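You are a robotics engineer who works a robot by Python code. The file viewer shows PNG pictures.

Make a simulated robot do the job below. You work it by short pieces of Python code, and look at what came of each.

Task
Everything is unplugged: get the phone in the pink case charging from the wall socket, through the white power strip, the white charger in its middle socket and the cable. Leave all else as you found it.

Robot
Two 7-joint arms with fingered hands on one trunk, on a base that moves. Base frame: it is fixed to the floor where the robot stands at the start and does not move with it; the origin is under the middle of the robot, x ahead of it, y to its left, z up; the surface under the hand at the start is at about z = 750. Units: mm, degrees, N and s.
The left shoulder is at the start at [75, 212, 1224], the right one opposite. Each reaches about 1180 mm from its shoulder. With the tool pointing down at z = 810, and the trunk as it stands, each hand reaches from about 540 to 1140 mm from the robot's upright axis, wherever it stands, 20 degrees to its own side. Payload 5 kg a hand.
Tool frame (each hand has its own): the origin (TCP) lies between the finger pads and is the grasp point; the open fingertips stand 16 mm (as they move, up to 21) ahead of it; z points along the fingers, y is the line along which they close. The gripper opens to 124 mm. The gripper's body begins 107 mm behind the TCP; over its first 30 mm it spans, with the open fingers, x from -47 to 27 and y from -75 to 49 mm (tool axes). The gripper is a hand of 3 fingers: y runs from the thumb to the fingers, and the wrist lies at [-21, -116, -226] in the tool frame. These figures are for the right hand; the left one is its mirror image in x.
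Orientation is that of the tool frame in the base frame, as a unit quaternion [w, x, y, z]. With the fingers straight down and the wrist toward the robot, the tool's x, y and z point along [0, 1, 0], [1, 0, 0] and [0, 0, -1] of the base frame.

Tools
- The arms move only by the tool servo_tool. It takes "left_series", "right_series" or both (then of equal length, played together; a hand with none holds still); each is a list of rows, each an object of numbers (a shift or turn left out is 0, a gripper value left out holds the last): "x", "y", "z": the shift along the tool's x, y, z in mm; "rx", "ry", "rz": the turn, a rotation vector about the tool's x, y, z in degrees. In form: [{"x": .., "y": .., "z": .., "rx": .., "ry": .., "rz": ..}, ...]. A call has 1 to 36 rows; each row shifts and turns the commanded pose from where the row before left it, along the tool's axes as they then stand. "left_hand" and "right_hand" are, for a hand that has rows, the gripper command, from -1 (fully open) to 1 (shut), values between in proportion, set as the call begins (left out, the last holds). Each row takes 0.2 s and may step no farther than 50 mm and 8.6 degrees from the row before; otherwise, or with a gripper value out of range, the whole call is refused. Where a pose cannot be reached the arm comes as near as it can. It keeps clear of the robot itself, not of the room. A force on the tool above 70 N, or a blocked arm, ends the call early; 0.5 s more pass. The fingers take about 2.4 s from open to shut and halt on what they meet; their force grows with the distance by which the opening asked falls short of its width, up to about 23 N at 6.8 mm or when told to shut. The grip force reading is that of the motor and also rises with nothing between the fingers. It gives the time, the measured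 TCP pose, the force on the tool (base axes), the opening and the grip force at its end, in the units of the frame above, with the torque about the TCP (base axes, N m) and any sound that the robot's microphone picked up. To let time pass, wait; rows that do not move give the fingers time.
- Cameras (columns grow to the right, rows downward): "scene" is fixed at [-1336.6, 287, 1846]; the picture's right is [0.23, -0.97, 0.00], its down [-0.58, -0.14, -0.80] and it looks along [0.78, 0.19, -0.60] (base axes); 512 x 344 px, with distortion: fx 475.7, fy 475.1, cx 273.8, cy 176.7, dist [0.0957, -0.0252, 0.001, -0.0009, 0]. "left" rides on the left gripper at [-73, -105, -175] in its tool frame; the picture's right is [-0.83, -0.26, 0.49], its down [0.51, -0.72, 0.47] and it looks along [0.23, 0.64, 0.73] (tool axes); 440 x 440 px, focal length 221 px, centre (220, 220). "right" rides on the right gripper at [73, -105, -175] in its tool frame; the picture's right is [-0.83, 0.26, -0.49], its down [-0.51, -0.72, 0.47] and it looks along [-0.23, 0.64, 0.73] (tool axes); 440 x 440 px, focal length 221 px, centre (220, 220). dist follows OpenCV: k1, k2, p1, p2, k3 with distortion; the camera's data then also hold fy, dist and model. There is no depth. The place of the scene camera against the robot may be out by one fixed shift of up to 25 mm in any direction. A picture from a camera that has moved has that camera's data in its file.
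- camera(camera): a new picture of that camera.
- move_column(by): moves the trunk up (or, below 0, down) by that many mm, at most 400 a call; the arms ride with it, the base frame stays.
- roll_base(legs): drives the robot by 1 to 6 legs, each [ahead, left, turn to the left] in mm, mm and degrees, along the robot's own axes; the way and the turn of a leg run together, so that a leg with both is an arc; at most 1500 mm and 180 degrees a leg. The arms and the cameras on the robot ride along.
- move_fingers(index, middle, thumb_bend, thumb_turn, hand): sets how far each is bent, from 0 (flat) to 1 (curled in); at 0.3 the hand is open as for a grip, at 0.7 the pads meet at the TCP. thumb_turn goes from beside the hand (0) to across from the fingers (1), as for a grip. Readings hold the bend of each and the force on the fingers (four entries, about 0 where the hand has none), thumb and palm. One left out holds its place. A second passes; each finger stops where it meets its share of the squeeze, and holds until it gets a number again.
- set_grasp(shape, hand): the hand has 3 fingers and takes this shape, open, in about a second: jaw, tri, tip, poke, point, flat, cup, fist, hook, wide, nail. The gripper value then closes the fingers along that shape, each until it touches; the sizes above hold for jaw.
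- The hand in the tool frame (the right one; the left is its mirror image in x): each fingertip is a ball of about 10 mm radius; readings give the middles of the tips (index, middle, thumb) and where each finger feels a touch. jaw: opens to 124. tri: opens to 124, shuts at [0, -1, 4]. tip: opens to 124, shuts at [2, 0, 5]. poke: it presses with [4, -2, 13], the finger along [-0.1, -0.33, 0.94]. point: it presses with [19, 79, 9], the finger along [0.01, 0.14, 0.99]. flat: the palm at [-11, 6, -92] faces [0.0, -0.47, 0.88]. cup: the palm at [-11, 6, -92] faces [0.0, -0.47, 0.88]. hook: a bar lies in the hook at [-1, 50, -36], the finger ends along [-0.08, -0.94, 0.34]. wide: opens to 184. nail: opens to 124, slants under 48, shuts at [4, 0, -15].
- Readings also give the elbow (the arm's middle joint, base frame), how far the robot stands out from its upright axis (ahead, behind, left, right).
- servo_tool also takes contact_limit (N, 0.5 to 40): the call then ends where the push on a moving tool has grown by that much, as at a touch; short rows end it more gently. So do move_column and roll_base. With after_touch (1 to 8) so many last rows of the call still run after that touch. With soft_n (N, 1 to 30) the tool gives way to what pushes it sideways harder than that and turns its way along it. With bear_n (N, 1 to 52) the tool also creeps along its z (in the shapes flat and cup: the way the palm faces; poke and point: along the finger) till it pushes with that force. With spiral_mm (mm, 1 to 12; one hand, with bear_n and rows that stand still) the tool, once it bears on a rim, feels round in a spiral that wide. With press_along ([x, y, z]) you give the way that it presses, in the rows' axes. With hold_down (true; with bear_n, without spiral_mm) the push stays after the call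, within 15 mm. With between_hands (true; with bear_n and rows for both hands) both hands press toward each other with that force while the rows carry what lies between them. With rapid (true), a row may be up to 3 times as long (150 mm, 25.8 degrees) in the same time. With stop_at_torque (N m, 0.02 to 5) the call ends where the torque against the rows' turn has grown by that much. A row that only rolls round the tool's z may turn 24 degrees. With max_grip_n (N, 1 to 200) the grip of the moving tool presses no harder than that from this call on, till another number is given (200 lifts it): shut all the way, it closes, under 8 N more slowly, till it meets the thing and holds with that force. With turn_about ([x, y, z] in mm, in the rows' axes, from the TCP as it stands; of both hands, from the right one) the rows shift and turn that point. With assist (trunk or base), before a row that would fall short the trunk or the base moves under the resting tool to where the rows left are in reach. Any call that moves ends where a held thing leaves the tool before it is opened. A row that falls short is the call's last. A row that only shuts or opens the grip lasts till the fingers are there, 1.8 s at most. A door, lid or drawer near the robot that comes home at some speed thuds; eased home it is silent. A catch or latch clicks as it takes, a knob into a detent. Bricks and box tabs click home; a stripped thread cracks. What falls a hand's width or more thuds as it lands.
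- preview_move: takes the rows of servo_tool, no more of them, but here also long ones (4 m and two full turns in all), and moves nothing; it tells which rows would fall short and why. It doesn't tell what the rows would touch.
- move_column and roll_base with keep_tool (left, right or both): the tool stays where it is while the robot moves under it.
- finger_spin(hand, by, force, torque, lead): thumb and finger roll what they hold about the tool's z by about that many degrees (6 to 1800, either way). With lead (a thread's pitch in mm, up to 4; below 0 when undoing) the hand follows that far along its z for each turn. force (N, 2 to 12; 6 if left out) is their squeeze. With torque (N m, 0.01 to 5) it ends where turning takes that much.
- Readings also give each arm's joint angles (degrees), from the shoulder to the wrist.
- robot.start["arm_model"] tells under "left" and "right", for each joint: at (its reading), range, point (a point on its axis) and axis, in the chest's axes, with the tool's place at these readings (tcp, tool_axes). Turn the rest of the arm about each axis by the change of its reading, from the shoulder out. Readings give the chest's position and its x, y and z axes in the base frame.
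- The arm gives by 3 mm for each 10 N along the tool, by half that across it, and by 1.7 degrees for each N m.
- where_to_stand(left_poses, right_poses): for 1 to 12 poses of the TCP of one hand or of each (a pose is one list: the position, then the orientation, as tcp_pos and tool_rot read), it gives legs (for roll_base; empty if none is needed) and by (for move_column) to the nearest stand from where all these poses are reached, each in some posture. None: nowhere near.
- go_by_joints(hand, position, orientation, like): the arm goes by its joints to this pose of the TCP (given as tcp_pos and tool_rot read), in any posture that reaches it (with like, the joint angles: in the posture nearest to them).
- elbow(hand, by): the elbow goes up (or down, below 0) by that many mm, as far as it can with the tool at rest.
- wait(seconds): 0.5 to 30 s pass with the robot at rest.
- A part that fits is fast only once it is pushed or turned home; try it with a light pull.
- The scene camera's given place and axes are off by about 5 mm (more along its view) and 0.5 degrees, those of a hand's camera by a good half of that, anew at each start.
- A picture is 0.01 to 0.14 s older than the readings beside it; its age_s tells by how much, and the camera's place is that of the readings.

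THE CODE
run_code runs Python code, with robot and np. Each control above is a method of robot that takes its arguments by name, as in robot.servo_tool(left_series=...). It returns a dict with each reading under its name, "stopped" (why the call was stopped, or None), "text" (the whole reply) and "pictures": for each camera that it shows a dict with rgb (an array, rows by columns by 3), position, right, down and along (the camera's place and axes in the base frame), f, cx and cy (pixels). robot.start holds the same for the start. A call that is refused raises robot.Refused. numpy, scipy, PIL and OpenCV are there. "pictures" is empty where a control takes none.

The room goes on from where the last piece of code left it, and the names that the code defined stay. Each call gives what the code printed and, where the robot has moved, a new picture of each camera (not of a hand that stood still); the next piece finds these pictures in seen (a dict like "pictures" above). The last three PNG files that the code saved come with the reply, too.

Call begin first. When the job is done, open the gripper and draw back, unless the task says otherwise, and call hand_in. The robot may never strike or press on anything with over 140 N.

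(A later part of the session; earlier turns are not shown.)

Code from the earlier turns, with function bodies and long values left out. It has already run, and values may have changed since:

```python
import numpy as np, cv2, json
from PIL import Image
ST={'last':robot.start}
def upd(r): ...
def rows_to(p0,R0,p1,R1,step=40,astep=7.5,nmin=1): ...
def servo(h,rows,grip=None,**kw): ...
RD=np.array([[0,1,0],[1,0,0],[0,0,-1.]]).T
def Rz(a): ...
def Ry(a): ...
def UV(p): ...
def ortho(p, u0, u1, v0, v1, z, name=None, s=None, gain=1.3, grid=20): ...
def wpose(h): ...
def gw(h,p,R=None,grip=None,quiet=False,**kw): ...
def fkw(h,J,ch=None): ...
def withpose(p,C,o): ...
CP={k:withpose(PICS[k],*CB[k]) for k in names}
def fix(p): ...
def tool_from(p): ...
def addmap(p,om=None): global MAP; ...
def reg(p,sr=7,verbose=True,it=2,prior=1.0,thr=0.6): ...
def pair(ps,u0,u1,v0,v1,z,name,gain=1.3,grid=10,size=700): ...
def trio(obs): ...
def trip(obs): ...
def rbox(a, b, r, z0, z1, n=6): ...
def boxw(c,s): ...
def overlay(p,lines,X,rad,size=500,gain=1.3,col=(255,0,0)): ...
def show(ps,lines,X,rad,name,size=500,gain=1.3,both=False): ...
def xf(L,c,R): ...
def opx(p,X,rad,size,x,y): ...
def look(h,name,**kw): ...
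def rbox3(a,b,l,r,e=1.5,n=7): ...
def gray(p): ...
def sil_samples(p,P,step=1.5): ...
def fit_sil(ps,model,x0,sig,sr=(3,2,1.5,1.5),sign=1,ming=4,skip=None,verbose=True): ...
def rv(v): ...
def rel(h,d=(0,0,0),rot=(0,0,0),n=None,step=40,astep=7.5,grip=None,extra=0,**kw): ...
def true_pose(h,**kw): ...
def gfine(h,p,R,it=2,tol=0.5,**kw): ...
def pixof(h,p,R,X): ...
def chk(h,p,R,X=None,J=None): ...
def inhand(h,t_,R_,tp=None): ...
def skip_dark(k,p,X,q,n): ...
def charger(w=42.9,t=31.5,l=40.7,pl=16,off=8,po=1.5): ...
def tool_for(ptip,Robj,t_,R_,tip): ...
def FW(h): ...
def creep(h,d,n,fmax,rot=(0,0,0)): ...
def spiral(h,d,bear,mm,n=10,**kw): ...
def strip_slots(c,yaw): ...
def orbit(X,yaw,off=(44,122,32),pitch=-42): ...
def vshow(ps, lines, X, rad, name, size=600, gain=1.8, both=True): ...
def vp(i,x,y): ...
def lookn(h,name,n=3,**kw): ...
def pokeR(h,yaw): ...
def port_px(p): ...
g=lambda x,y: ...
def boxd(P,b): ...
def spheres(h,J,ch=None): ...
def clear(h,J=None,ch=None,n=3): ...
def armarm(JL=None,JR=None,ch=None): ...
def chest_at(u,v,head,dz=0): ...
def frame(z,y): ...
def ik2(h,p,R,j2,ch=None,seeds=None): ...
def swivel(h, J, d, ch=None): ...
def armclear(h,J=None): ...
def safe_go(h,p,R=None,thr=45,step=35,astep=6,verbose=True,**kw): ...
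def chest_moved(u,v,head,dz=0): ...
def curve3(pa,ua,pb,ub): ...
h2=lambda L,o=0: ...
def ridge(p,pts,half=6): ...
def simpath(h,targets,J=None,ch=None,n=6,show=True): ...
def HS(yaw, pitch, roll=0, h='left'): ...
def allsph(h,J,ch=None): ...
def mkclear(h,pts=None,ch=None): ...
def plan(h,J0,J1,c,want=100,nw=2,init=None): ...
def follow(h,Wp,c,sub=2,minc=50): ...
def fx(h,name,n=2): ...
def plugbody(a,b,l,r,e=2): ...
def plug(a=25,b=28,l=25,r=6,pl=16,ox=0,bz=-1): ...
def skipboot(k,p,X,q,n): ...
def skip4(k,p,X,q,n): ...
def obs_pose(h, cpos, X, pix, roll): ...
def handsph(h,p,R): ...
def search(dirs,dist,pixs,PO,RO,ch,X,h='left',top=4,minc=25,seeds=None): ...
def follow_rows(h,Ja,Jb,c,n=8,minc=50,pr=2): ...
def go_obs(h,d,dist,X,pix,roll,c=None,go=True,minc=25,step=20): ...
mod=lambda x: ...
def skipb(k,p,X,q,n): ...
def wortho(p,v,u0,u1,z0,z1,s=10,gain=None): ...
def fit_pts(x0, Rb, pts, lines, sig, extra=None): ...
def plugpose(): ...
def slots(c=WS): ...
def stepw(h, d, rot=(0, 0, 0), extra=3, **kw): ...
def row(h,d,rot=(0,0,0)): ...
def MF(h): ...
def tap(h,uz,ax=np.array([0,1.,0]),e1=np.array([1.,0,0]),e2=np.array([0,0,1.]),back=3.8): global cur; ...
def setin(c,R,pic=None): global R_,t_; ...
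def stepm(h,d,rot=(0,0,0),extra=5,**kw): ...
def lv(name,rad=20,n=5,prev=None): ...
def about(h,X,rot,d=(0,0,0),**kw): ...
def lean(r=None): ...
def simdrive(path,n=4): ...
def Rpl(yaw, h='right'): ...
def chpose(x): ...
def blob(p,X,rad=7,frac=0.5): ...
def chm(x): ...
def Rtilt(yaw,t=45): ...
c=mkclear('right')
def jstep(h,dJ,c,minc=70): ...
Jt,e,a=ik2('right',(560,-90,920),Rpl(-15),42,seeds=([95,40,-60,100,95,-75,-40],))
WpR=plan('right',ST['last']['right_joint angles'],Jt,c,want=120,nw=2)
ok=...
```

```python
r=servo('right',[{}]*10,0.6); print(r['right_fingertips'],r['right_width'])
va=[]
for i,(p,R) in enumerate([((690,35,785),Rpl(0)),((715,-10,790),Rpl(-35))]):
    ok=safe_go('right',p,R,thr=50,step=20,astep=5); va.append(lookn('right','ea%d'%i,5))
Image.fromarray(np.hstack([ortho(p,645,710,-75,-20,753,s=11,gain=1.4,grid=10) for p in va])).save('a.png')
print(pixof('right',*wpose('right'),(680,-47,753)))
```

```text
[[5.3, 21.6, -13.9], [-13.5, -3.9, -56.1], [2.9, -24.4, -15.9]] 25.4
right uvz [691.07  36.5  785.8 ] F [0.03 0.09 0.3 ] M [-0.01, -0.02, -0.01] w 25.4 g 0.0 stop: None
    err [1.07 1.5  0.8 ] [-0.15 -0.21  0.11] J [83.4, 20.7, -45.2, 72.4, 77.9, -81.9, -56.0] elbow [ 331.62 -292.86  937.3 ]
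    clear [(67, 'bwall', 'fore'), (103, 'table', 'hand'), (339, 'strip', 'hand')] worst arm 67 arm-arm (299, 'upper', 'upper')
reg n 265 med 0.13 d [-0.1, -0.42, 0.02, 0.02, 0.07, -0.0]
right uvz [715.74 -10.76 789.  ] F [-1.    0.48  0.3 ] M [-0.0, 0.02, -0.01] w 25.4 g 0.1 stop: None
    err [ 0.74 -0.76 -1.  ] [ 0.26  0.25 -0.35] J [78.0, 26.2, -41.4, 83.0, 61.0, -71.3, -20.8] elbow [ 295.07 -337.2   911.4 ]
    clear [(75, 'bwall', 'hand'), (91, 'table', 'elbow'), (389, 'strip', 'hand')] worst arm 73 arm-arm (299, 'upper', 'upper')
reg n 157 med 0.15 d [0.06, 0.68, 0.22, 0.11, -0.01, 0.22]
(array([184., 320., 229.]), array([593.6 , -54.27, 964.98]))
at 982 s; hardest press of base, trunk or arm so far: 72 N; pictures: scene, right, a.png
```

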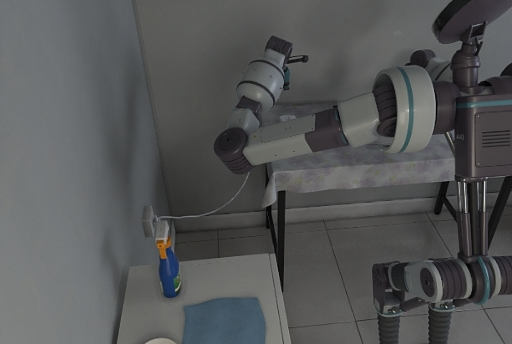

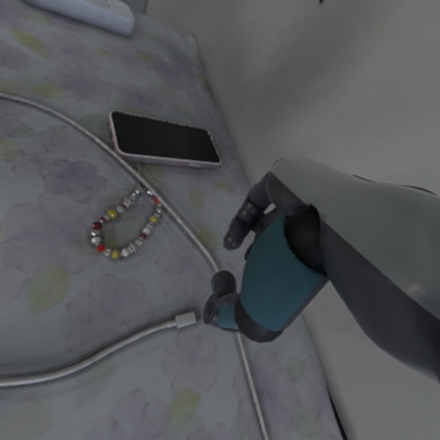

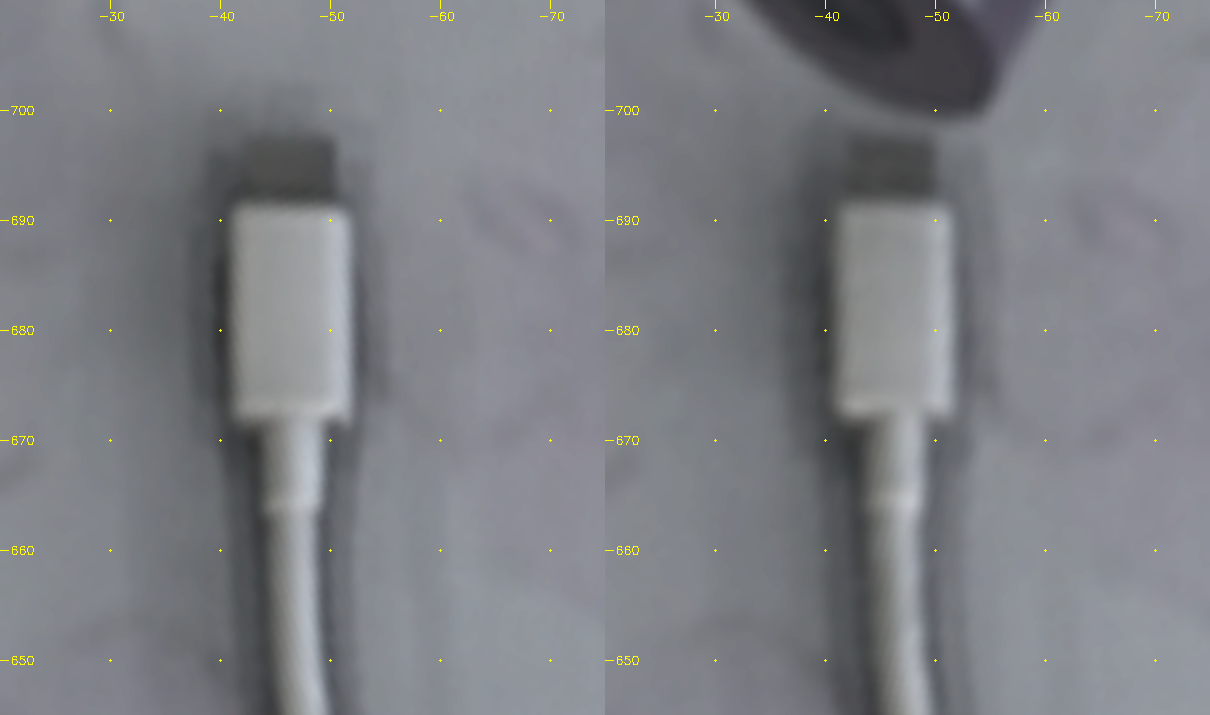

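```python
r=servo('right',[{}]*4,0.66); tips=np.array(r['right_fingertips']); print(tips,r['right_width'])
mid=np.array([4.2,(tips[0,1]+tips[2,1])/2,0]); RA=Rpl(0.5)
pA=np.array([679.0,-46.4,0])-RA@mid
ok=safe_go('right',pA+[0,0,775],RA,thr=50,step=15,astep=5)
r=gw('right',pA+[0,0,757],RA,step=8,contact_limit=4)
gfine('right',pA+[0,0,753],RA,contact_limit=3)
r=ST['last']; print(r['right_fingertips'],FW('right'),lean())
def usb(tipl=6.8,ol=18.2):
    # frame: z along the plug, origin at the overmould's front face, x = width, y = thickness
    t=np.linspace(0,2*np.pi,13)
    return rbox(8.3,2.5,1.2,0,tipl)+rbox(10.5,6,2.4,-ol,0)+[np.c_[2.65*np.cos(t),2.65*np.sin(t),np.full(13,-ol-8.5)]]
def Rusb(yaw):
    d=Rz(yaw)@np.array([1.,0,0]); y=np.array([0,0,1.]); return np.c_[np.cross(y,d),y,d]
vshow([ST['picright']],xf(usb(),(690.5,-46.4,753),Rusb(0.5)),(680,-46,753),35,'a.png',size=600,gain=None,both=False)
```

```text
[[  4.9  20.4 -14.2]
 [-13.1  -3.7 -56.9]
 [  1.5 -21.7 -16.6]] 19.7
right uvz [682.59 -45.38 776.2 ] F [ 0.59 -0.43 -0.5 ] M [-0.01, 0.01, 0.0] w 19.7 g 0.1 stop: None
    err [-0.6   0.33  1.2 ] [ 0.07 -0.25 -0.28] J [81.6, 27.4, -42.9, 75.0, 81.5, -83.5, -60.1] elbow [ 306.19 -346.03  931.7 ]
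    clear [(76, 'bwall', 'fore'), (93, 'table', 'hand'), (415, 'strip', 'hand')] worst arm 76 arm-arm (299, 'upper', 'upper')
right uvz [683.92 -48.11 757.7 ] F [-0.41  0.9   0.4 ] M [-0.01, 0.0, -0.02] w 19.7 g 0.1 stop: None
    err [ 0.73 -2.4   0.7 ] [-0.38 -0.17  0.3 ] J [81.1, 26.9, -43.3, 73.4, 80.9, -83.0, -61.9] elbow [ 304.31 -343.62  926.6 ]
fine: left over [0.05, -0.09, -0.73] [-0.04, 0.28, -0.31]
[[4.9, 20.4, -14.2], [-13.1, -3.7, -56.9], [1.5, -21.7, -16.6]] [ 0.47 -0.17  0.1 ] ['hardest press of base, trunk or arm so far: 72 N']
at 991 s; hardest press of base, trunk or arm so far: 72 N; pictures: scene, right, a.png
```

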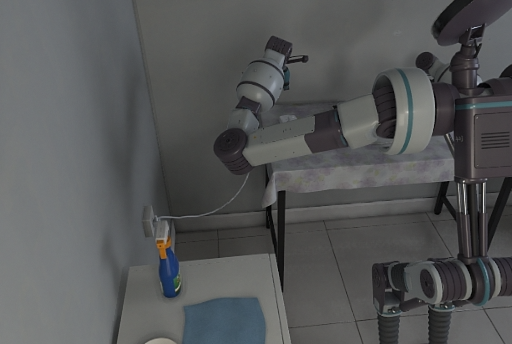

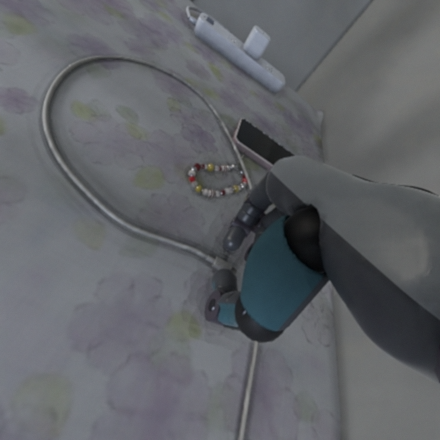

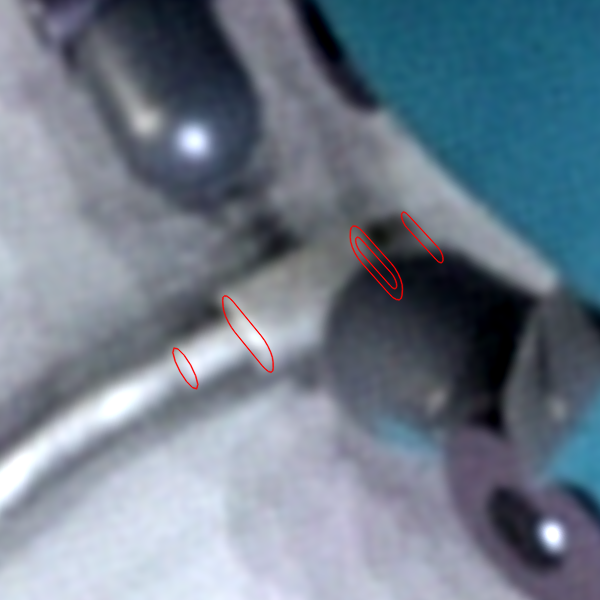

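```python
r=servo('right',[{}]*10,bear_n=3); print(wpose('right')[0],FW('right'),r['right_fingertips'],r['stopped'])
r=servo('right',[{}]*12,1.0,bear_n=3,max_grip_n=5); print(wpose('right')[0],FW('right'),r['right_fingertips'],r['right_width'],r['right_finger forces'],r.get('right_touch'),r['stopped'])
a=fx('right','ea2',3)
r=servo('right',[dict(z=-8)]*3+[{}]*2); print(wpose('right')[0],FW('right'),r['right_fingertips'],r['right_width'],r['right_finger forces'],r.get('right_touch'),r['stopped'])
b=fx('right','ea3',3)
def tshow(pics,name,X=(0,0,-12),rad=35,size=500):
    ims=[]
    for p in pics:
        t,Q=tool_from(p); vshow([p],[],t+Q@np.array(X,float),rad,'tmp.png',size=size,gain=None,both=False); ims.append(np.array(Image.open('tmp.png')))
    import os; os.remove('tmp.png'); Image.fromarray(np.hstack(ims)).save(name)
tshow([a,b],'a.png',size=600)
```

```text
[684.56 -45.26 746.  ] [0.77 1.21 2.5 ] [[4.9, 19.5, -15.2], [-13.1, -3.7, -56.9], [1.5, -21.7, -16.6]] None
[684.09 -45.94 746.  ] [0.04 2.12 3.  ] [[5.6, 11.0, -14.0], [-13.3, -3.8, -68.6], [2.8, -14.0, -16.2]] 2.6 [6.0, 0.0, 0.0, 0.0, 6.9, 0.1] [[-0.6, 3.4, -7.0], None, [0.7, -5.0, -8.0]] None
[683.48 -46.14 767.8 ] [ 0.51  0.24 -0.7 ] [[5.6, 11.0, -14.0], [-13.3, -3.8, -68.6], [3.1, -12.7, -16.1]] 2.4 [5.5, 0.1, 0.0, 0.1, 6.6, 0.0] [[-0.5, 4.6, -7.3], None, [0.8, -6.1, -7.2]] None
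at 998 s; hardest press of base, trunk or arm so far: 72 N; pictures: scene, right, a.png
```

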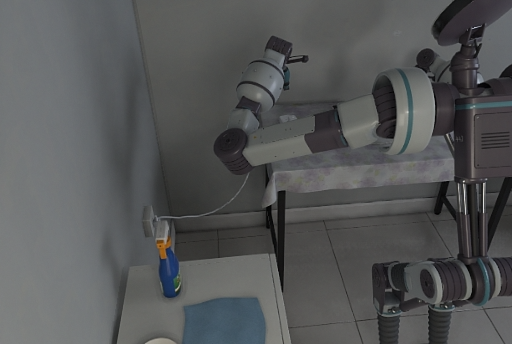

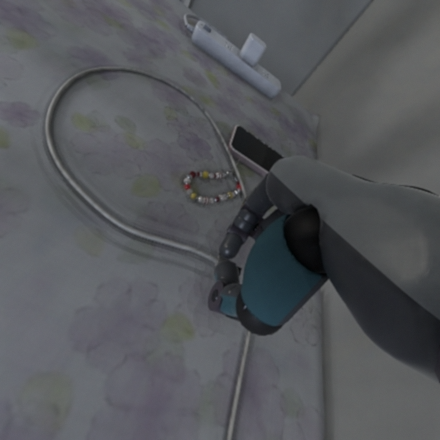

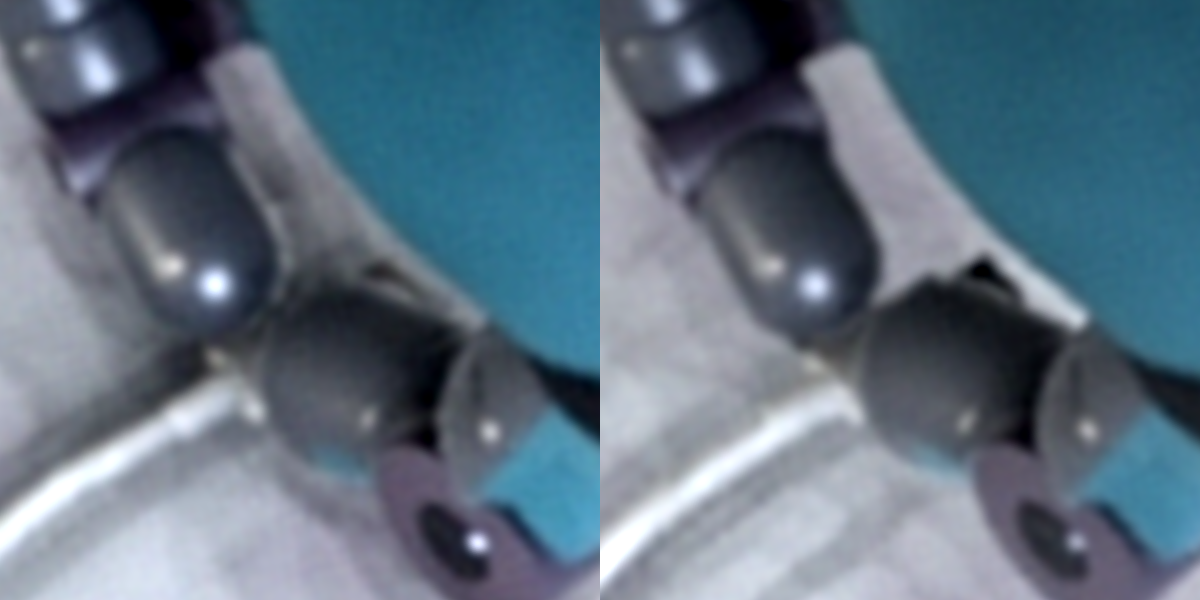

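```python
r=servo('right',[{}]*3,1.0,max_grip_n=9); print(r['right_fingertips'],r['right_width'],r['right_finger forces'])
ok=safe_go('right',(670,-40,820),None,thr=50,step=10,verbose=False)
ok=safe_go('right',(640,-20,890),None,thr=50,step=15)
r=ST['last']; print(r['right_fingertips'],r['right_width'],r['right_finger forces'])
c=mkclear('left')
tp=np.array([560,230,880.]); tR=Rz(-45)@Ry(-25)@RD
J=simpath('left',[(tp,tR)]); print(c(J).round(),pixof('left',tp,tR,(636,-20,895)))
for yaw in (-70,-90,-110):
  for pit in (0,-25):
    tR=Rz(yaw)@Ry(pit)@RD; tp=np.array([600,130,880.]); J=simpath('left',[(tp,tR)],show=False); print(yaw,pit,J.round(),int(c(J).min()),pixof('left',tp,tR,(620,-20,890)))
```

```text
[[6.6, 11.1, -13.8], [-13.3, -1.8, -71.5], [3.1, -12.7, -16.1]] 1.1 [8.7, 0.1, 0.1, 0.0, 10.4, 0.0]
right uvz [638.51 -18.74 891.5 ] F [-0.66  0.24 -0.2 ] M [0.01, -0.01, 0.0] w 0.7 g 9.5 stop: None
    err [-1.49  1.26  1.5 ] [ 0.11 -0.02 -0.11] J [84.5, 29.0, -40.3, 88.2, 83.0, -89.8, -47.3] elbow [ 314.33 -361.43  954.7 ]
    clear [(120, 'bwall', 'fore'), (129, 'table', 'elbow'), (430, 'strip', 'hand')] worst arm 94 arm-arm (299, 'upper', 'upper')
[[7.2, 10.0, -13.2], [-13.3, -1.8, -71.5], [3.1, -12.7, -16.1]] 0.7 [8.6, 0.1, 0.0, 0.1, 9.3, 0.0]
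[560. 230. 880.] [ 50.  49. -21. 121.  64. -50.  -7.] err 0.0 elb [ 89. 625. 890.] worst (133, 'flap', 'fore')
[ 97. 133. 202. 194. 308. 348. 241. 818. 146. 153. 168. 454.] (array([270., 141., 414.]), array([390.59, 297.88, 994.29]))
-70 0 [ 77.  31. -38. 102.  71. -84. -23.] 33 (array([206., 156., 303.]), array([ 497.05,  202.95, 1054.49]))
-70 -25 [ 64.  34. -27. 104.  83. -64. -36.] 56 (array([231., 188., 335.]), array([475.15, 263.11, 994.29]))
-90 0 [ 80.  29. -38.  95.  81. -90. -43.] 34 (array([175., 177., 316.]), array([ 528.21,  233.76, 1054.49]))
-90 -25 [ 69.  29. -26.  92.  96. -81. -55.] 61 (array([202., 206., 347.]), array([528.21, 297.78, 994.29]))
-110 0 [  84.   26.  -40.   88.   87. -100.  -61.] 35 (array([148., 204., 322.]), array([ 568.03,  252.06, 1054.49]))
-110 -25 [ 76.  23. -28.  79. 102. -98. -70.] 59 (array([176., 227., 350.]), array([589.92, 312.22, 994.29]))
at 1006 s; hardest press of base, trunk or arm so far: 72 N; pictures: scene, right
```

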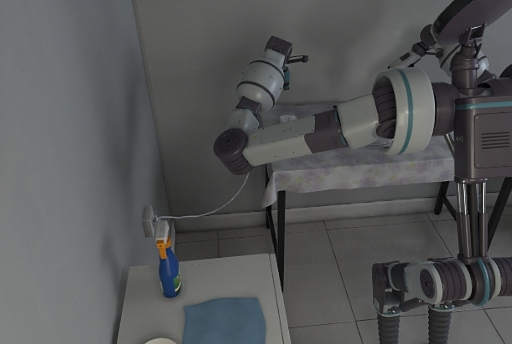

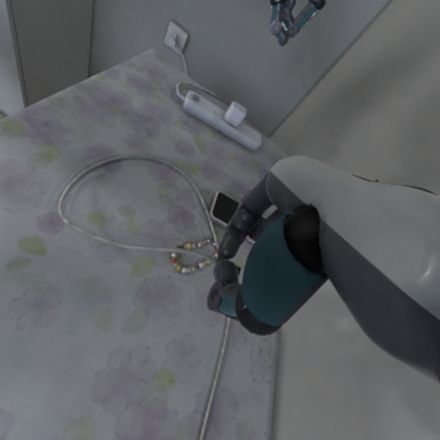

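```python
r=servo('right',[{}]*2,1.0,max_grip_n=6)
X=np.array([610,-20,890.])
for yaw,tp in ((-40,(680,150,880)),(-50,(700,130,870)),(-30,(660,160,880))):
    tR=Rz(yaw)@Ry(-25)@RD; tp=np.array(tp,float); J=simpath('left',[(tp,tR)],show=False); print(yaw,J.round(),int(c(J).min()),c(J).argmin(),pixof('left',tp,tR,X))
ok=safe_go('left',(660,170,890),Rz(-40)@Ry(-25)@RD,thr=60,step=30,astep=5)
a=lookn('left','g1l',3); b=lookn('right','g1r',2)
print(ST['last']['right_width'])
vshow([a],[],(590,-20,860),110,'a.png',size=800,gain=None,both=False)
vshow([a],[],(636,-19,898),30,'b.png',size=600,gain=None,both=False)
```

```text
-40 [ 65.  35. -32. 107.  51. -53.  -1.] 60 1 (array([360., 139., 267.]), array([505.32, 202.86, 994.29]))
-50 [ 68.  31. -32.  98.  64. -54. -18.] 60 1 (array([346., 136., 261.]), array([537.16, 212.38, 984.29]))
-30 [ 62.  36. -31. 113.  36. -56.  15.] 58 1 (array([372., 137., 262.]), array([478.8 , 181.72, 994.29]))
left uvz [662.73 171.45 890.2 ] F [-0.82  0.09  0.2 ] M [-0.02, 0.01, -0.02] w 0.0 g 0.2 stop: None
    err [2.73 1.45 0.2 ] [-0.17  0.07  0.13] J [63.7, 37.4, -29.4, 109.4, 53.1, -53.4, -1.0] elbow [188.74 551.39 873.9 ]
    clear [(69, 'flap', 'elbow'), (94, 'table', 'elbow'), (142, 'strip', 'fore')] worst arm 70 arm-arm (156, 'hand', 'hand')
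reg n 139 med 0.18 d [-0.21, 0.38, 0.29, -0.05, -0.04, -0.01]
reg n 203 med 0.23 d [-0.48, 0.04, 1.45, -0.24, -0.41, -0.02]
0.2
at 1015 s; hardest press of base, trunk or arm so far: 72 N; pictures: scene, left, a.png, b.png
```

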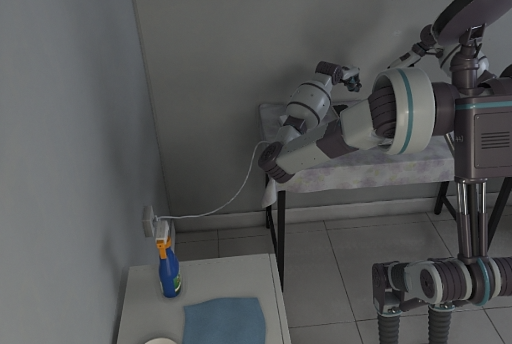

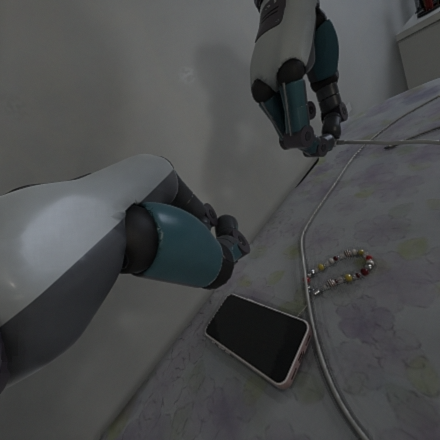

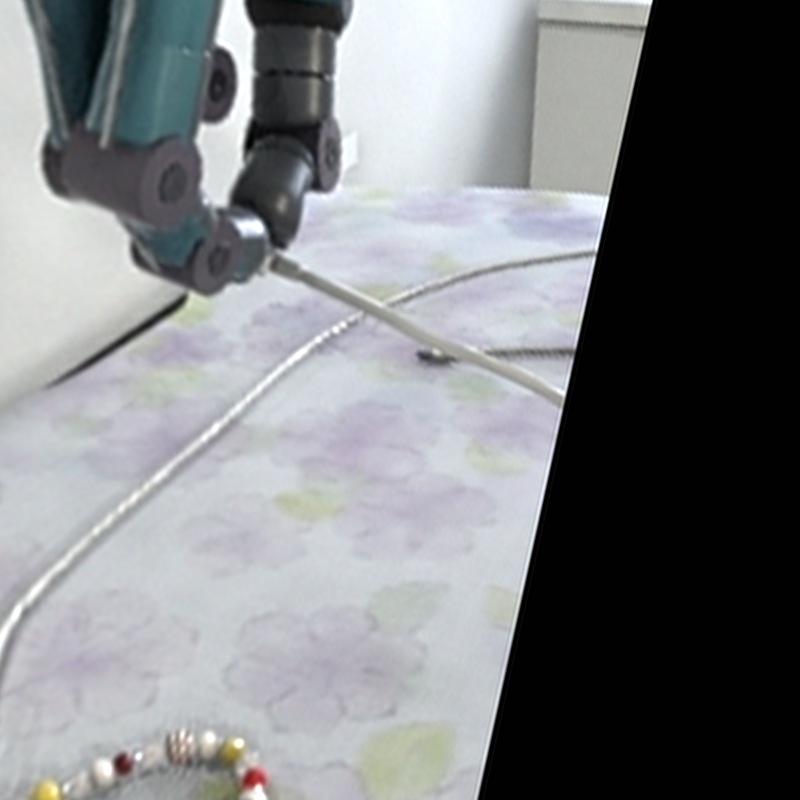

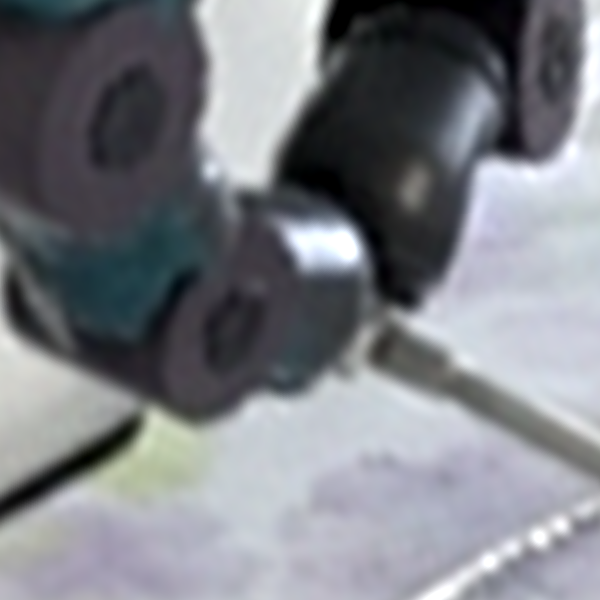

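```python
vs=vshow([CP['g1l'],CP['g1r']],[],(580,-20,875),80,'a.png',size=700,gain=None,both=False)
```

```text
at 1015 s; hardest press of base, trunk or arm so far: 72 N; pictures: a.png
```

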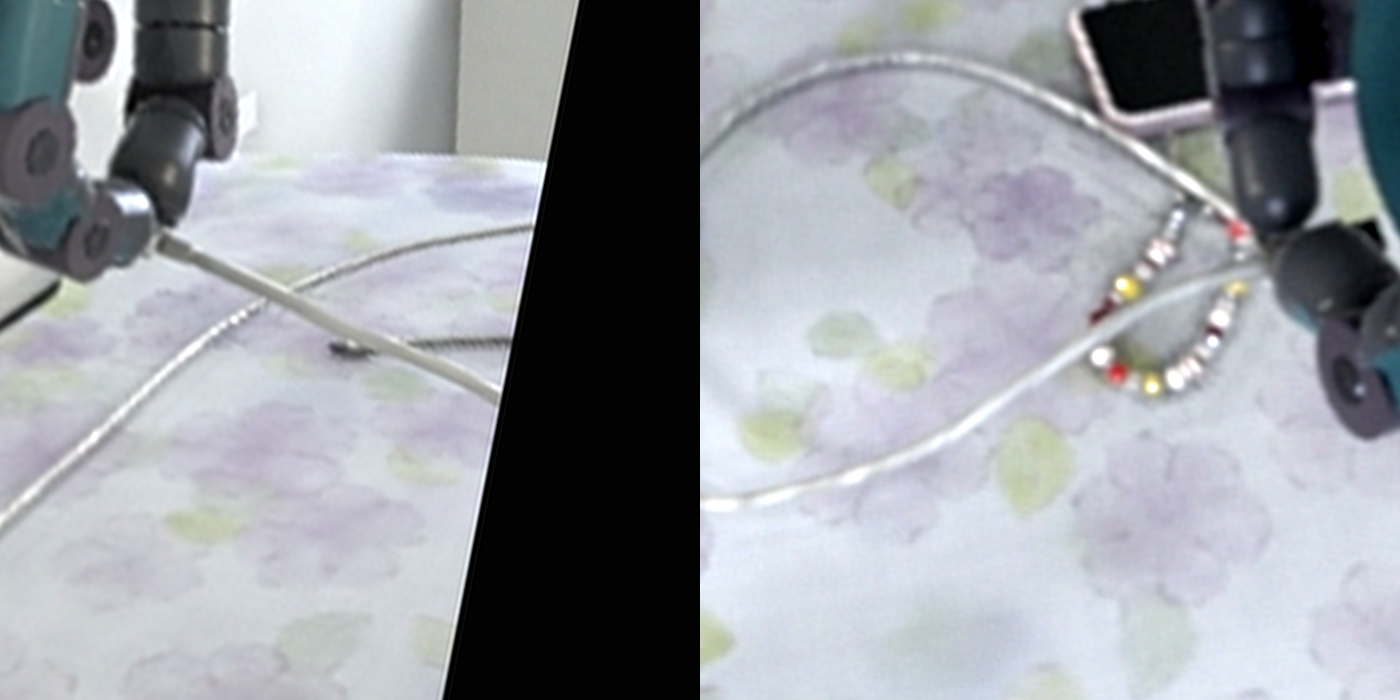

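```python
def curve3(vA,ptsA,vB,polyB):
    P=np.array(polyB,float); D=np.vstack([a+(b-a)*np.linspace(0,1,60)[:,None] for a,b in zip(P,P[1:])]); out=[]
    for q in ptsA:
        best=min(((lambda z:(np.sum(np.square(z[1])),z[0]))(trip([(vA,*q),(vB,*d)])) for d in D),key=lambda z:z[0]); out.append(best[1]); print(q,best[1],round(best[0],2))
    return np.array(out)
C3=curve3(vs[0],[(163,241),(190,253),(280,295),(350,332),(400,350),(450,372),(495,396)],vs[1],[(570,262),(530,275),(460,298),(400,332),(330,380),(250,436),(190,464),(100,490),(10,505)])
```

```text
(163, 241) [625.93 -18.88 895.72] 0.0
(190, 253) [619.11 -18.98 893.66] 0.0
(280, 295) [597.41 -20.53 885.82] 0.02
(350, 332) [581.64 -24.05 877.5 ] 0.02
(400, 350) [570.55 -27.77 873.05] 0.0
(450, 372) [559.39 -31.17 867.71] 0.02
(495, 396) [548.67 -33.14 862.36] 0.0
at 1015 s; hardest press of base, trunk or arm so far: 72 N; pictures: none, as the robot has not moved
```

```python
d=C3[4]-C3[6]; d/=np.linalg.norm(d); zc=np.array([0,0,-1.]); zc=zc-d*(zc@d); zc/=np.linalg.norm(zc); RLc=np.c_[d,np.cross(zc,d),zc]; print(RLc)
Pc=C3[6]-RLc@[-1,0,3.5]
c=mkclear('left')
way=[(np.array([560,130,960.]),Rz(-65)@RD),(Pc-RLc[:,2]*90+[0,40,0],RLc),(Pc-RLc[:,2]*45,RLc),(Pc,RLc)]
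J=None
for w in way:
    J=simpath('left',[w],J); print('   ',c(J).round())
```

```text
[[ 0.88  0.24  0.42]
 [ 0.22 -0.97  0.1 ]
 [ 0.43  0.   -0.9 ]]
[560. 130. 960.] [ 83.  36. -40. 111.  73. -86.  -9.] err 0.0 elb [284. 537. 962.] worst (80, 'flap', 'elbow')
    [139. 145. 192. 366. 498. 436. 228. 890. 179. 225.  64. 485.]
[510.63  -2.49 947.27] [ 84.  27. -54. 124.  47. -83.  -9.] err 0.0 elb [316. 467. 943.] worst (118, 'table', 'elbow')
    [119. 137. 176. 390. 535. 506. 293. 871. 140. 197.  39. 383.]
[529.36 -37.89 906.61] [ 83.  24. -57. 119.  42. -80. -10.] err 0.0 elb [317. 439. 925.] worst (100, 'table', 'elbow')
    [101. 132. 165. 392. 542. 534. 274. 853. 125. 189.  28. 400.]
[548.09 -33.28 865.96] [ 81.  24. -58. 116.  41. -75. -12.] err 0.0 elb [304. 445. 911.] worst (86, 'table', 'elbow')
    [ 83. 116. 150. 382. 538. 528. 255. 835. 126. 196.  12. 407.]
at 1015 s; hardest press of base, trunk or arm so far: 72 N; pictures: none, as the robot has not moved
```

```python
ok=safe_go('left',*way[0],thr=55,step=30,astep=5,verbose=False)
r=upd(robot.set_grasp(shape='tip',hand='left')); r=servo('left',[{}]*7,0.3); print(r['left_fingertips'],r['left_width'])
ok=ok and safe_go('left',*way[1],thr=55,step=25,astep=5,verbose=False)
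ok=ok and safe_go('left',Pc-RLc[:,2]*30,RLc,thr=55,step=15,astep=5)
a=lookn('left','g2l',3); b=lookn('right','g2r',3); print(ST['last']['right_width'],ST['last']['right_fingertips'],lean())
vs=vshow([a,b],[C3],(565,-28,872),60,'a.png',size=600,gain=None,both=False)
```

```text
[[-0.8, 31.1, 5.0], [12.3, -4.3, -56.1], [-0.4, -31.9, 3.0]] 44.4
left uvz [534.44 -36.37 893.5 ] F [0.22 0.02 0.7 ] M [0.07, 0.01, -0.04] w 44.5 g 0.0 stop: None
    err [-1.16 -0.02  0.44] [ 0.26  0.13 -0.43] J [82.3, 23.8, -57.5, 118.2, 42.0, -78.5, -10.7] elbow [314.08 442.04 920.8 ]
    clear [(96, 'table', 'elbow'), (124, 'strip', 'elbow'), (127, 'flap', 'elbow')] worst arm 97 arm-arm (57, 'hand', 'cam')
reg n 342 med 0.14 d [0.22, -0.53, 0.28, 0.03, 0.14, 0.12]
reg n 137 med 0.15 d [-2.59, -0.71, 0.28, -0.0, -0.91, -0.05]
0.2 [[6.4, 10.0, -13.3], [-13.3, -1.8, -71.5], [3.4, -13.2, -14.4]] ['hardest press of base, trunk or arm so far: 72 N']
at 1032 s; hardest press of base, trunk or arm so far: 72 N; pictures: scene, left, a.png
```

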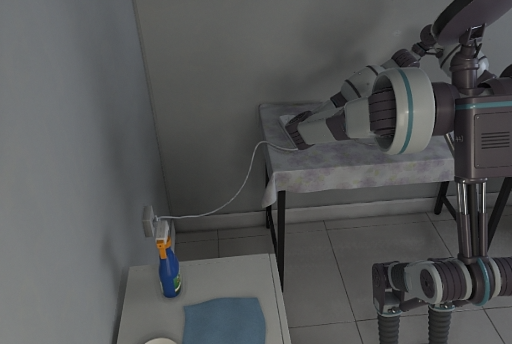

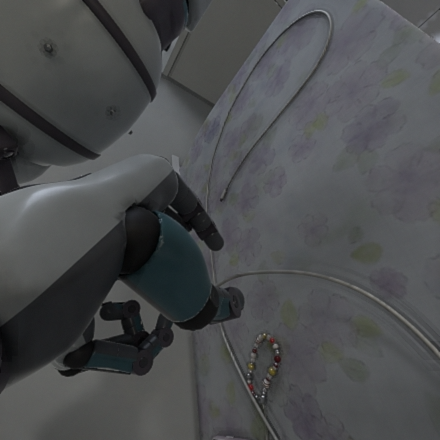

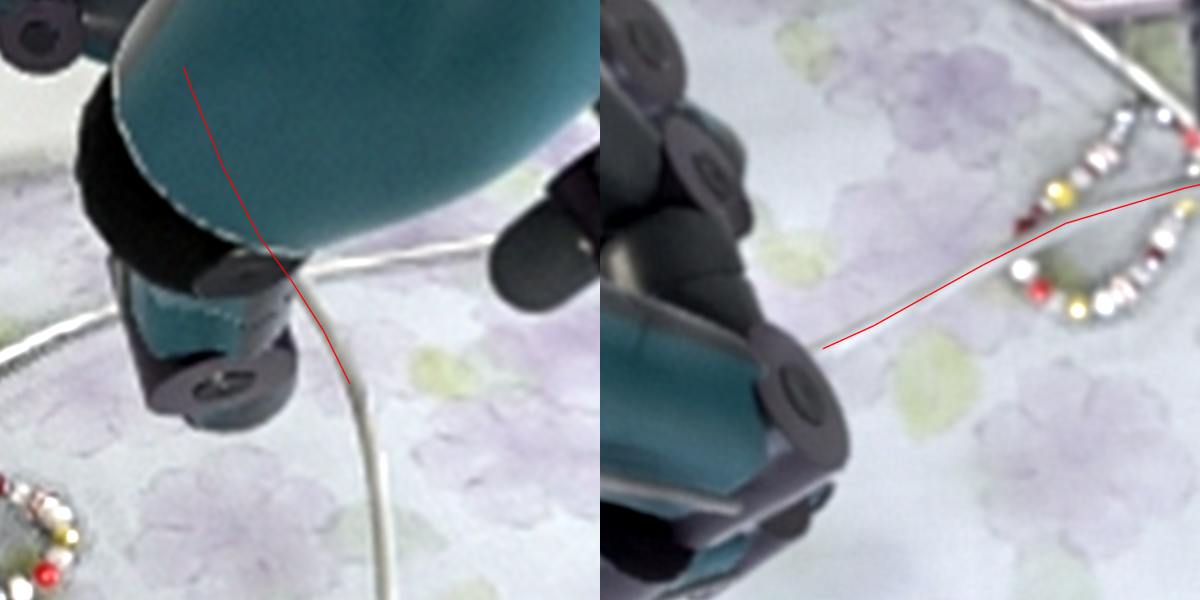

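```python
v2=vs[0]; v1=vshow([CP['g1l']],[],(580,-20,875),80,'tmp.png',size=700,gain=None,both=False)[0]
C3b=curve3(v1,[(400,350),(450,372),(495,396)],v2,[(300,272),(332,325),(354,378),(365,420),(375,480)])
Pc=C3b[2]-RLc@[-0.7,0,3.5]
r=gw('left',Pc,RLc,step=8,contact_limit=3)
gfine('left',Pc,RLc,it=1)
a=ST['picleft']; b=fx('right','g3r',2)
vshow([a,b],[C3b],C3b[2],40,'a.png',size=500,gain=None,both=False)
```

```text
(400, 350) [571.66 -31.28 871.19] 0.0
(450, 372) [560.01 -33.84 866.27] 0.0
(495, 396) [549.07 -34.56 861.61] 0.0
left uvz [548.19 -34.98 865.6 ] F [ 0.59 -0.43 -0.9 ] M [-0.01, 0.03, 0.03] w 44.5 g 0.0 stop: None
    err [-0.04 -0.21  0.52] [-0.34 -0.36  0.08] J [80.3, 24.3, -58.1, 116.0, 40.0, -74.8, -12.1] elbow [304.18 444.98 909.  ]
fine: left over [0.85, -0.41, -0.14] [-0.37, -0.2, 0.21]
at 1035 s; hardest press of base, trunk or arm so far: 72 N; pictures: scene, left, tmp.png, a.png
```

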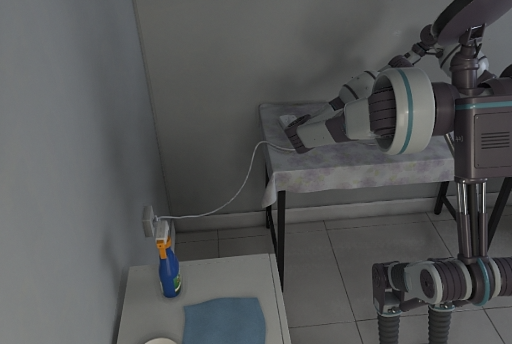

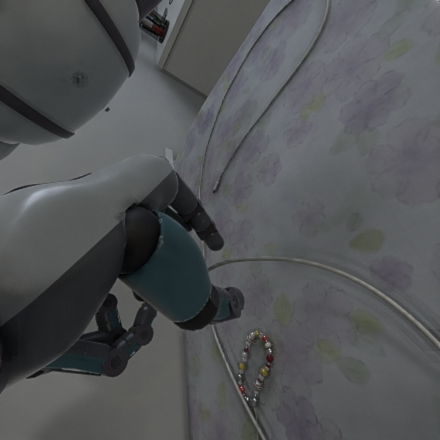

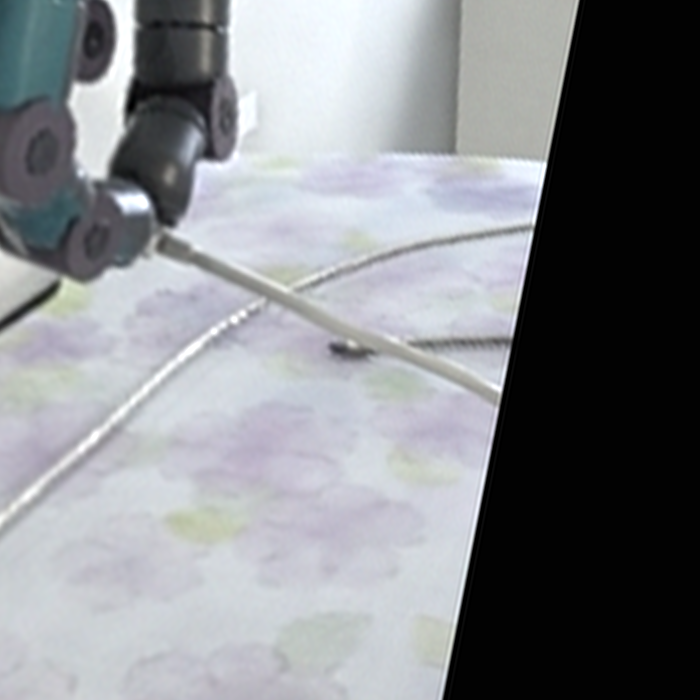

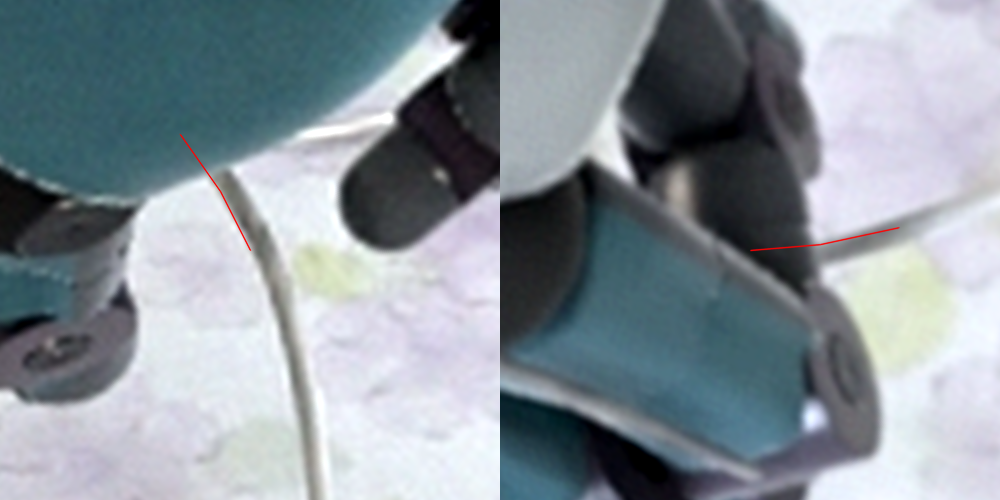

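```python
r=servo('left',[{}]*12,1.0,max_grip_n=12); print(r['left_fingertips'],r['left_width'],r['left_finger forces'],r.get('left_touch'),r['left_gripper_force'],r['right_fingertips'],r['right_finger forces'])
a=fx('left','g4l',3); b=fx('right','g4r',2)
vshow([a,b],[],C3b[2]+[10,0,5],50,'a.png',size=600,gain=None,both=False)
```

```text
[[-5.4, 6.4, 6.1], [12.8, -3.1, -71.3], [-2.0, -11.9, 5.2]] 0.0 [0.0, 0.1, 0.0, 0.1, 0.0, 0.1] None 11.8 [[6.4, 10.0, -13.3], [-13.3, -1.8, -71.5], [1.9, -14.1, -16.0]] [6.6, 0.0, 0.0, 0.0, 8.1, 0.0]
at 1039 s; hardest press of base, trunk or arm so far: 72 N; pictures: scene, left, a.png
```

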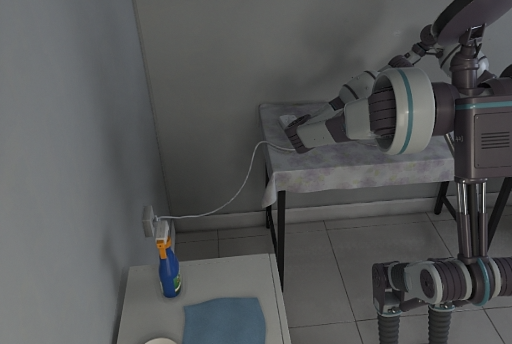

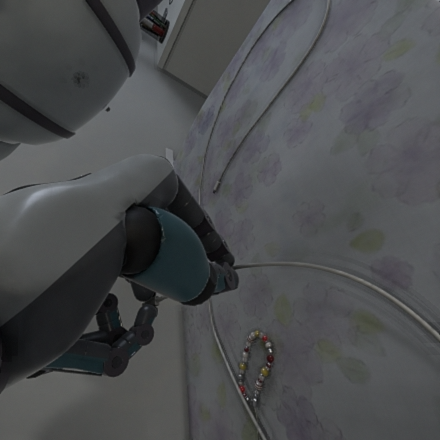

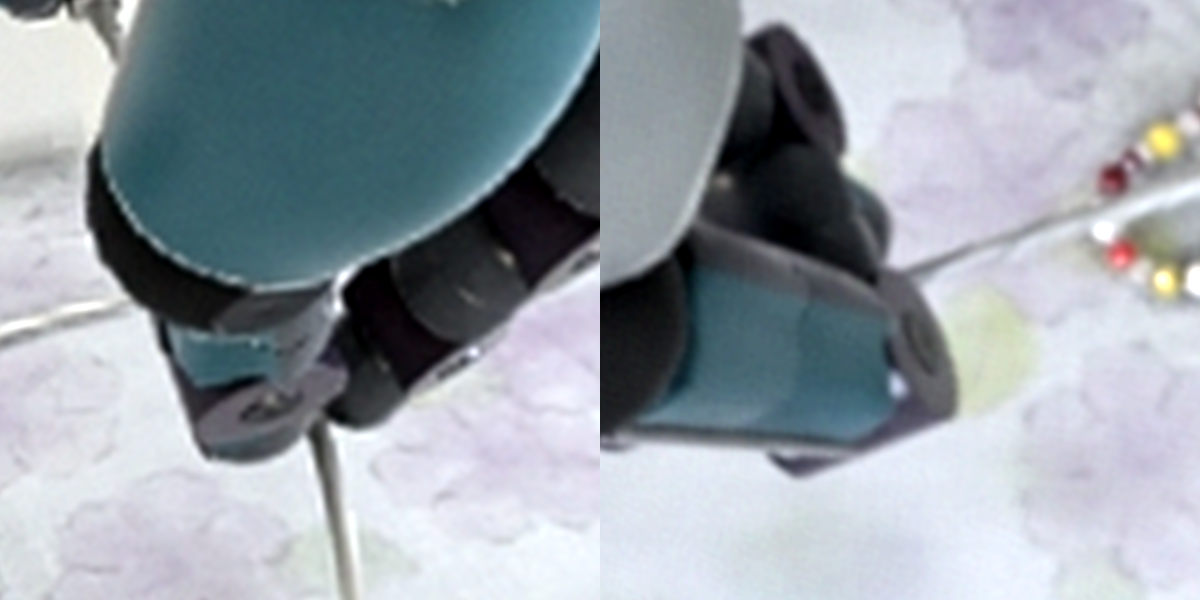

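```python
r=rel('left',-RLc[:,2]*12+RLc[:,0]*2,step=4,extra=3); print(r['left_fingertips'],r['left_gripper_force'],r['right_fingertips'],r['right_finger forces'],FW('left'),FW('right'))
a=fx('left','g5l',3); b=fx('right','g5r',2)
def rawc(p,x0,y0,w,s=5):
    im=p['rgb'][y0:y0+w,x0:x0+w].astype(np.float32); lo,hi=np.percentile(im,[0.5,99.5]); im=np.clip((im-lo)/(hi-lo)*255,0,255)
    return np.clip(cv2.resize(im,None,fx=s,fy=s,interpolation=cv2.INTER_LANCZOS4),0,255).astype(np.uint8)
Image.fromarray(np.vstack([np.hstack([rawc(CP[k],130,210,160,4) for k in ('g4l','g5l')]),np.hstack([rawc(CP[k],90,180,160,4) for k in ('g4r','g5r')])])).save('a.png')
```

```text
[[-5.4, 6.4, 6.1], [12.8, -3.1, -71.3], [-2.0, -11.9, 5.2]] 11.6 [[6.4, 10.4, -13.7], [-13.3, -1.8, -71.5], [3.2, -14.1, -16.5]] [7.2, 0.0, 0.1, 0.1, 7.4, 0.1] [-0.91 -0.73 -0.9 ] [1.58 0.8  1.5 ]
at 1041 s; hardest press of base, trunk or arm so far: 72 N; pictures: scene, left, a.png
```

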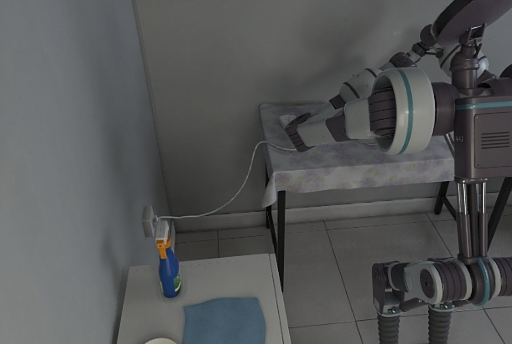

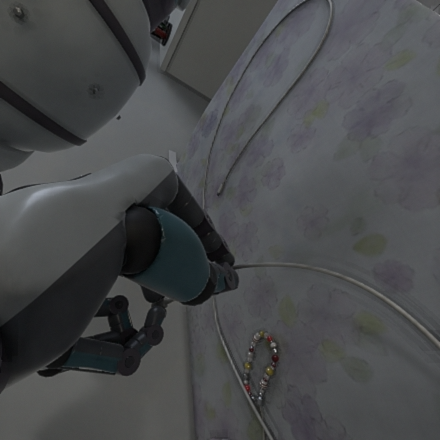

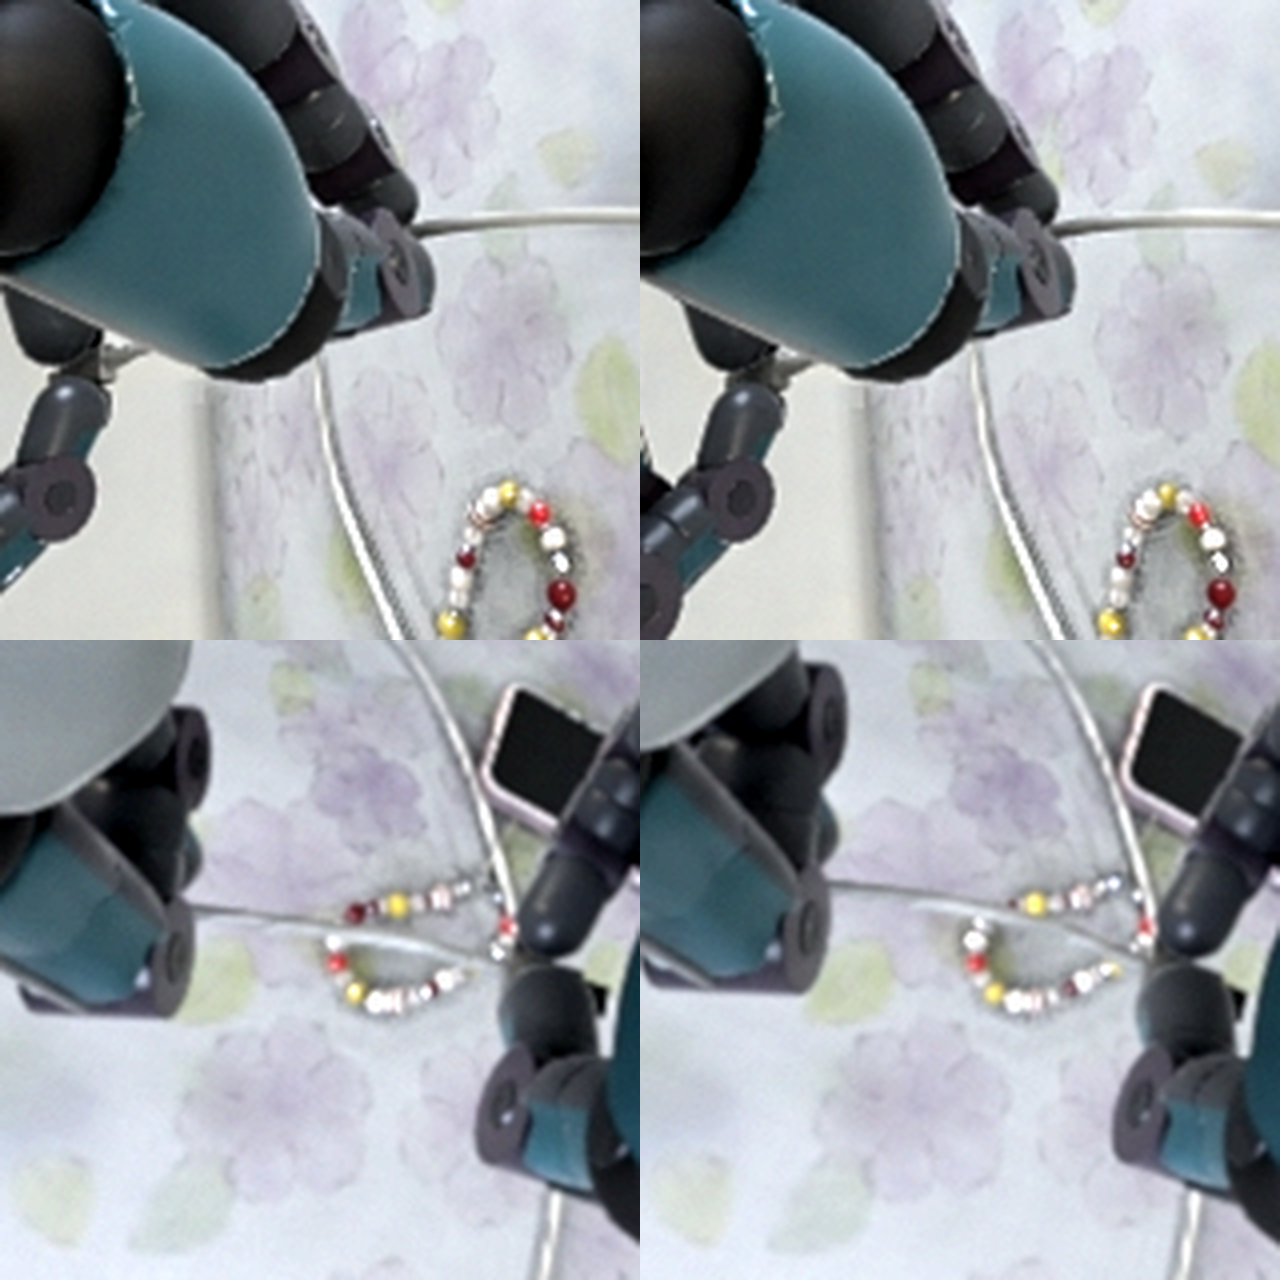

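```python
r=servo('right',[{}]*6,0.45); print(r['right_width'],r.get('sound',''))
r=rel('right',(20,-5,25),step=10,extra=2)
r=upd(robot.wait(seconds=1.5))
a=fx('left','g6l',3); b=fx('right','g6r',3); print(wpose('right')[0],wpose('left')[0],lean())
vs=vshow([a,b],[],(590,-25,860),75,'a.png',size=700,gain=None,both=False)
```

```text
34.0 
[658.86 -24.28 914.8 ] [546.75 -35.4  876.9 ] ['hardest press of base, trunk or arm so far: 72 N']
at 1046 s; hardest press of base, trunk or arm so far: 72 N; pictures: scene, right, a.png
```

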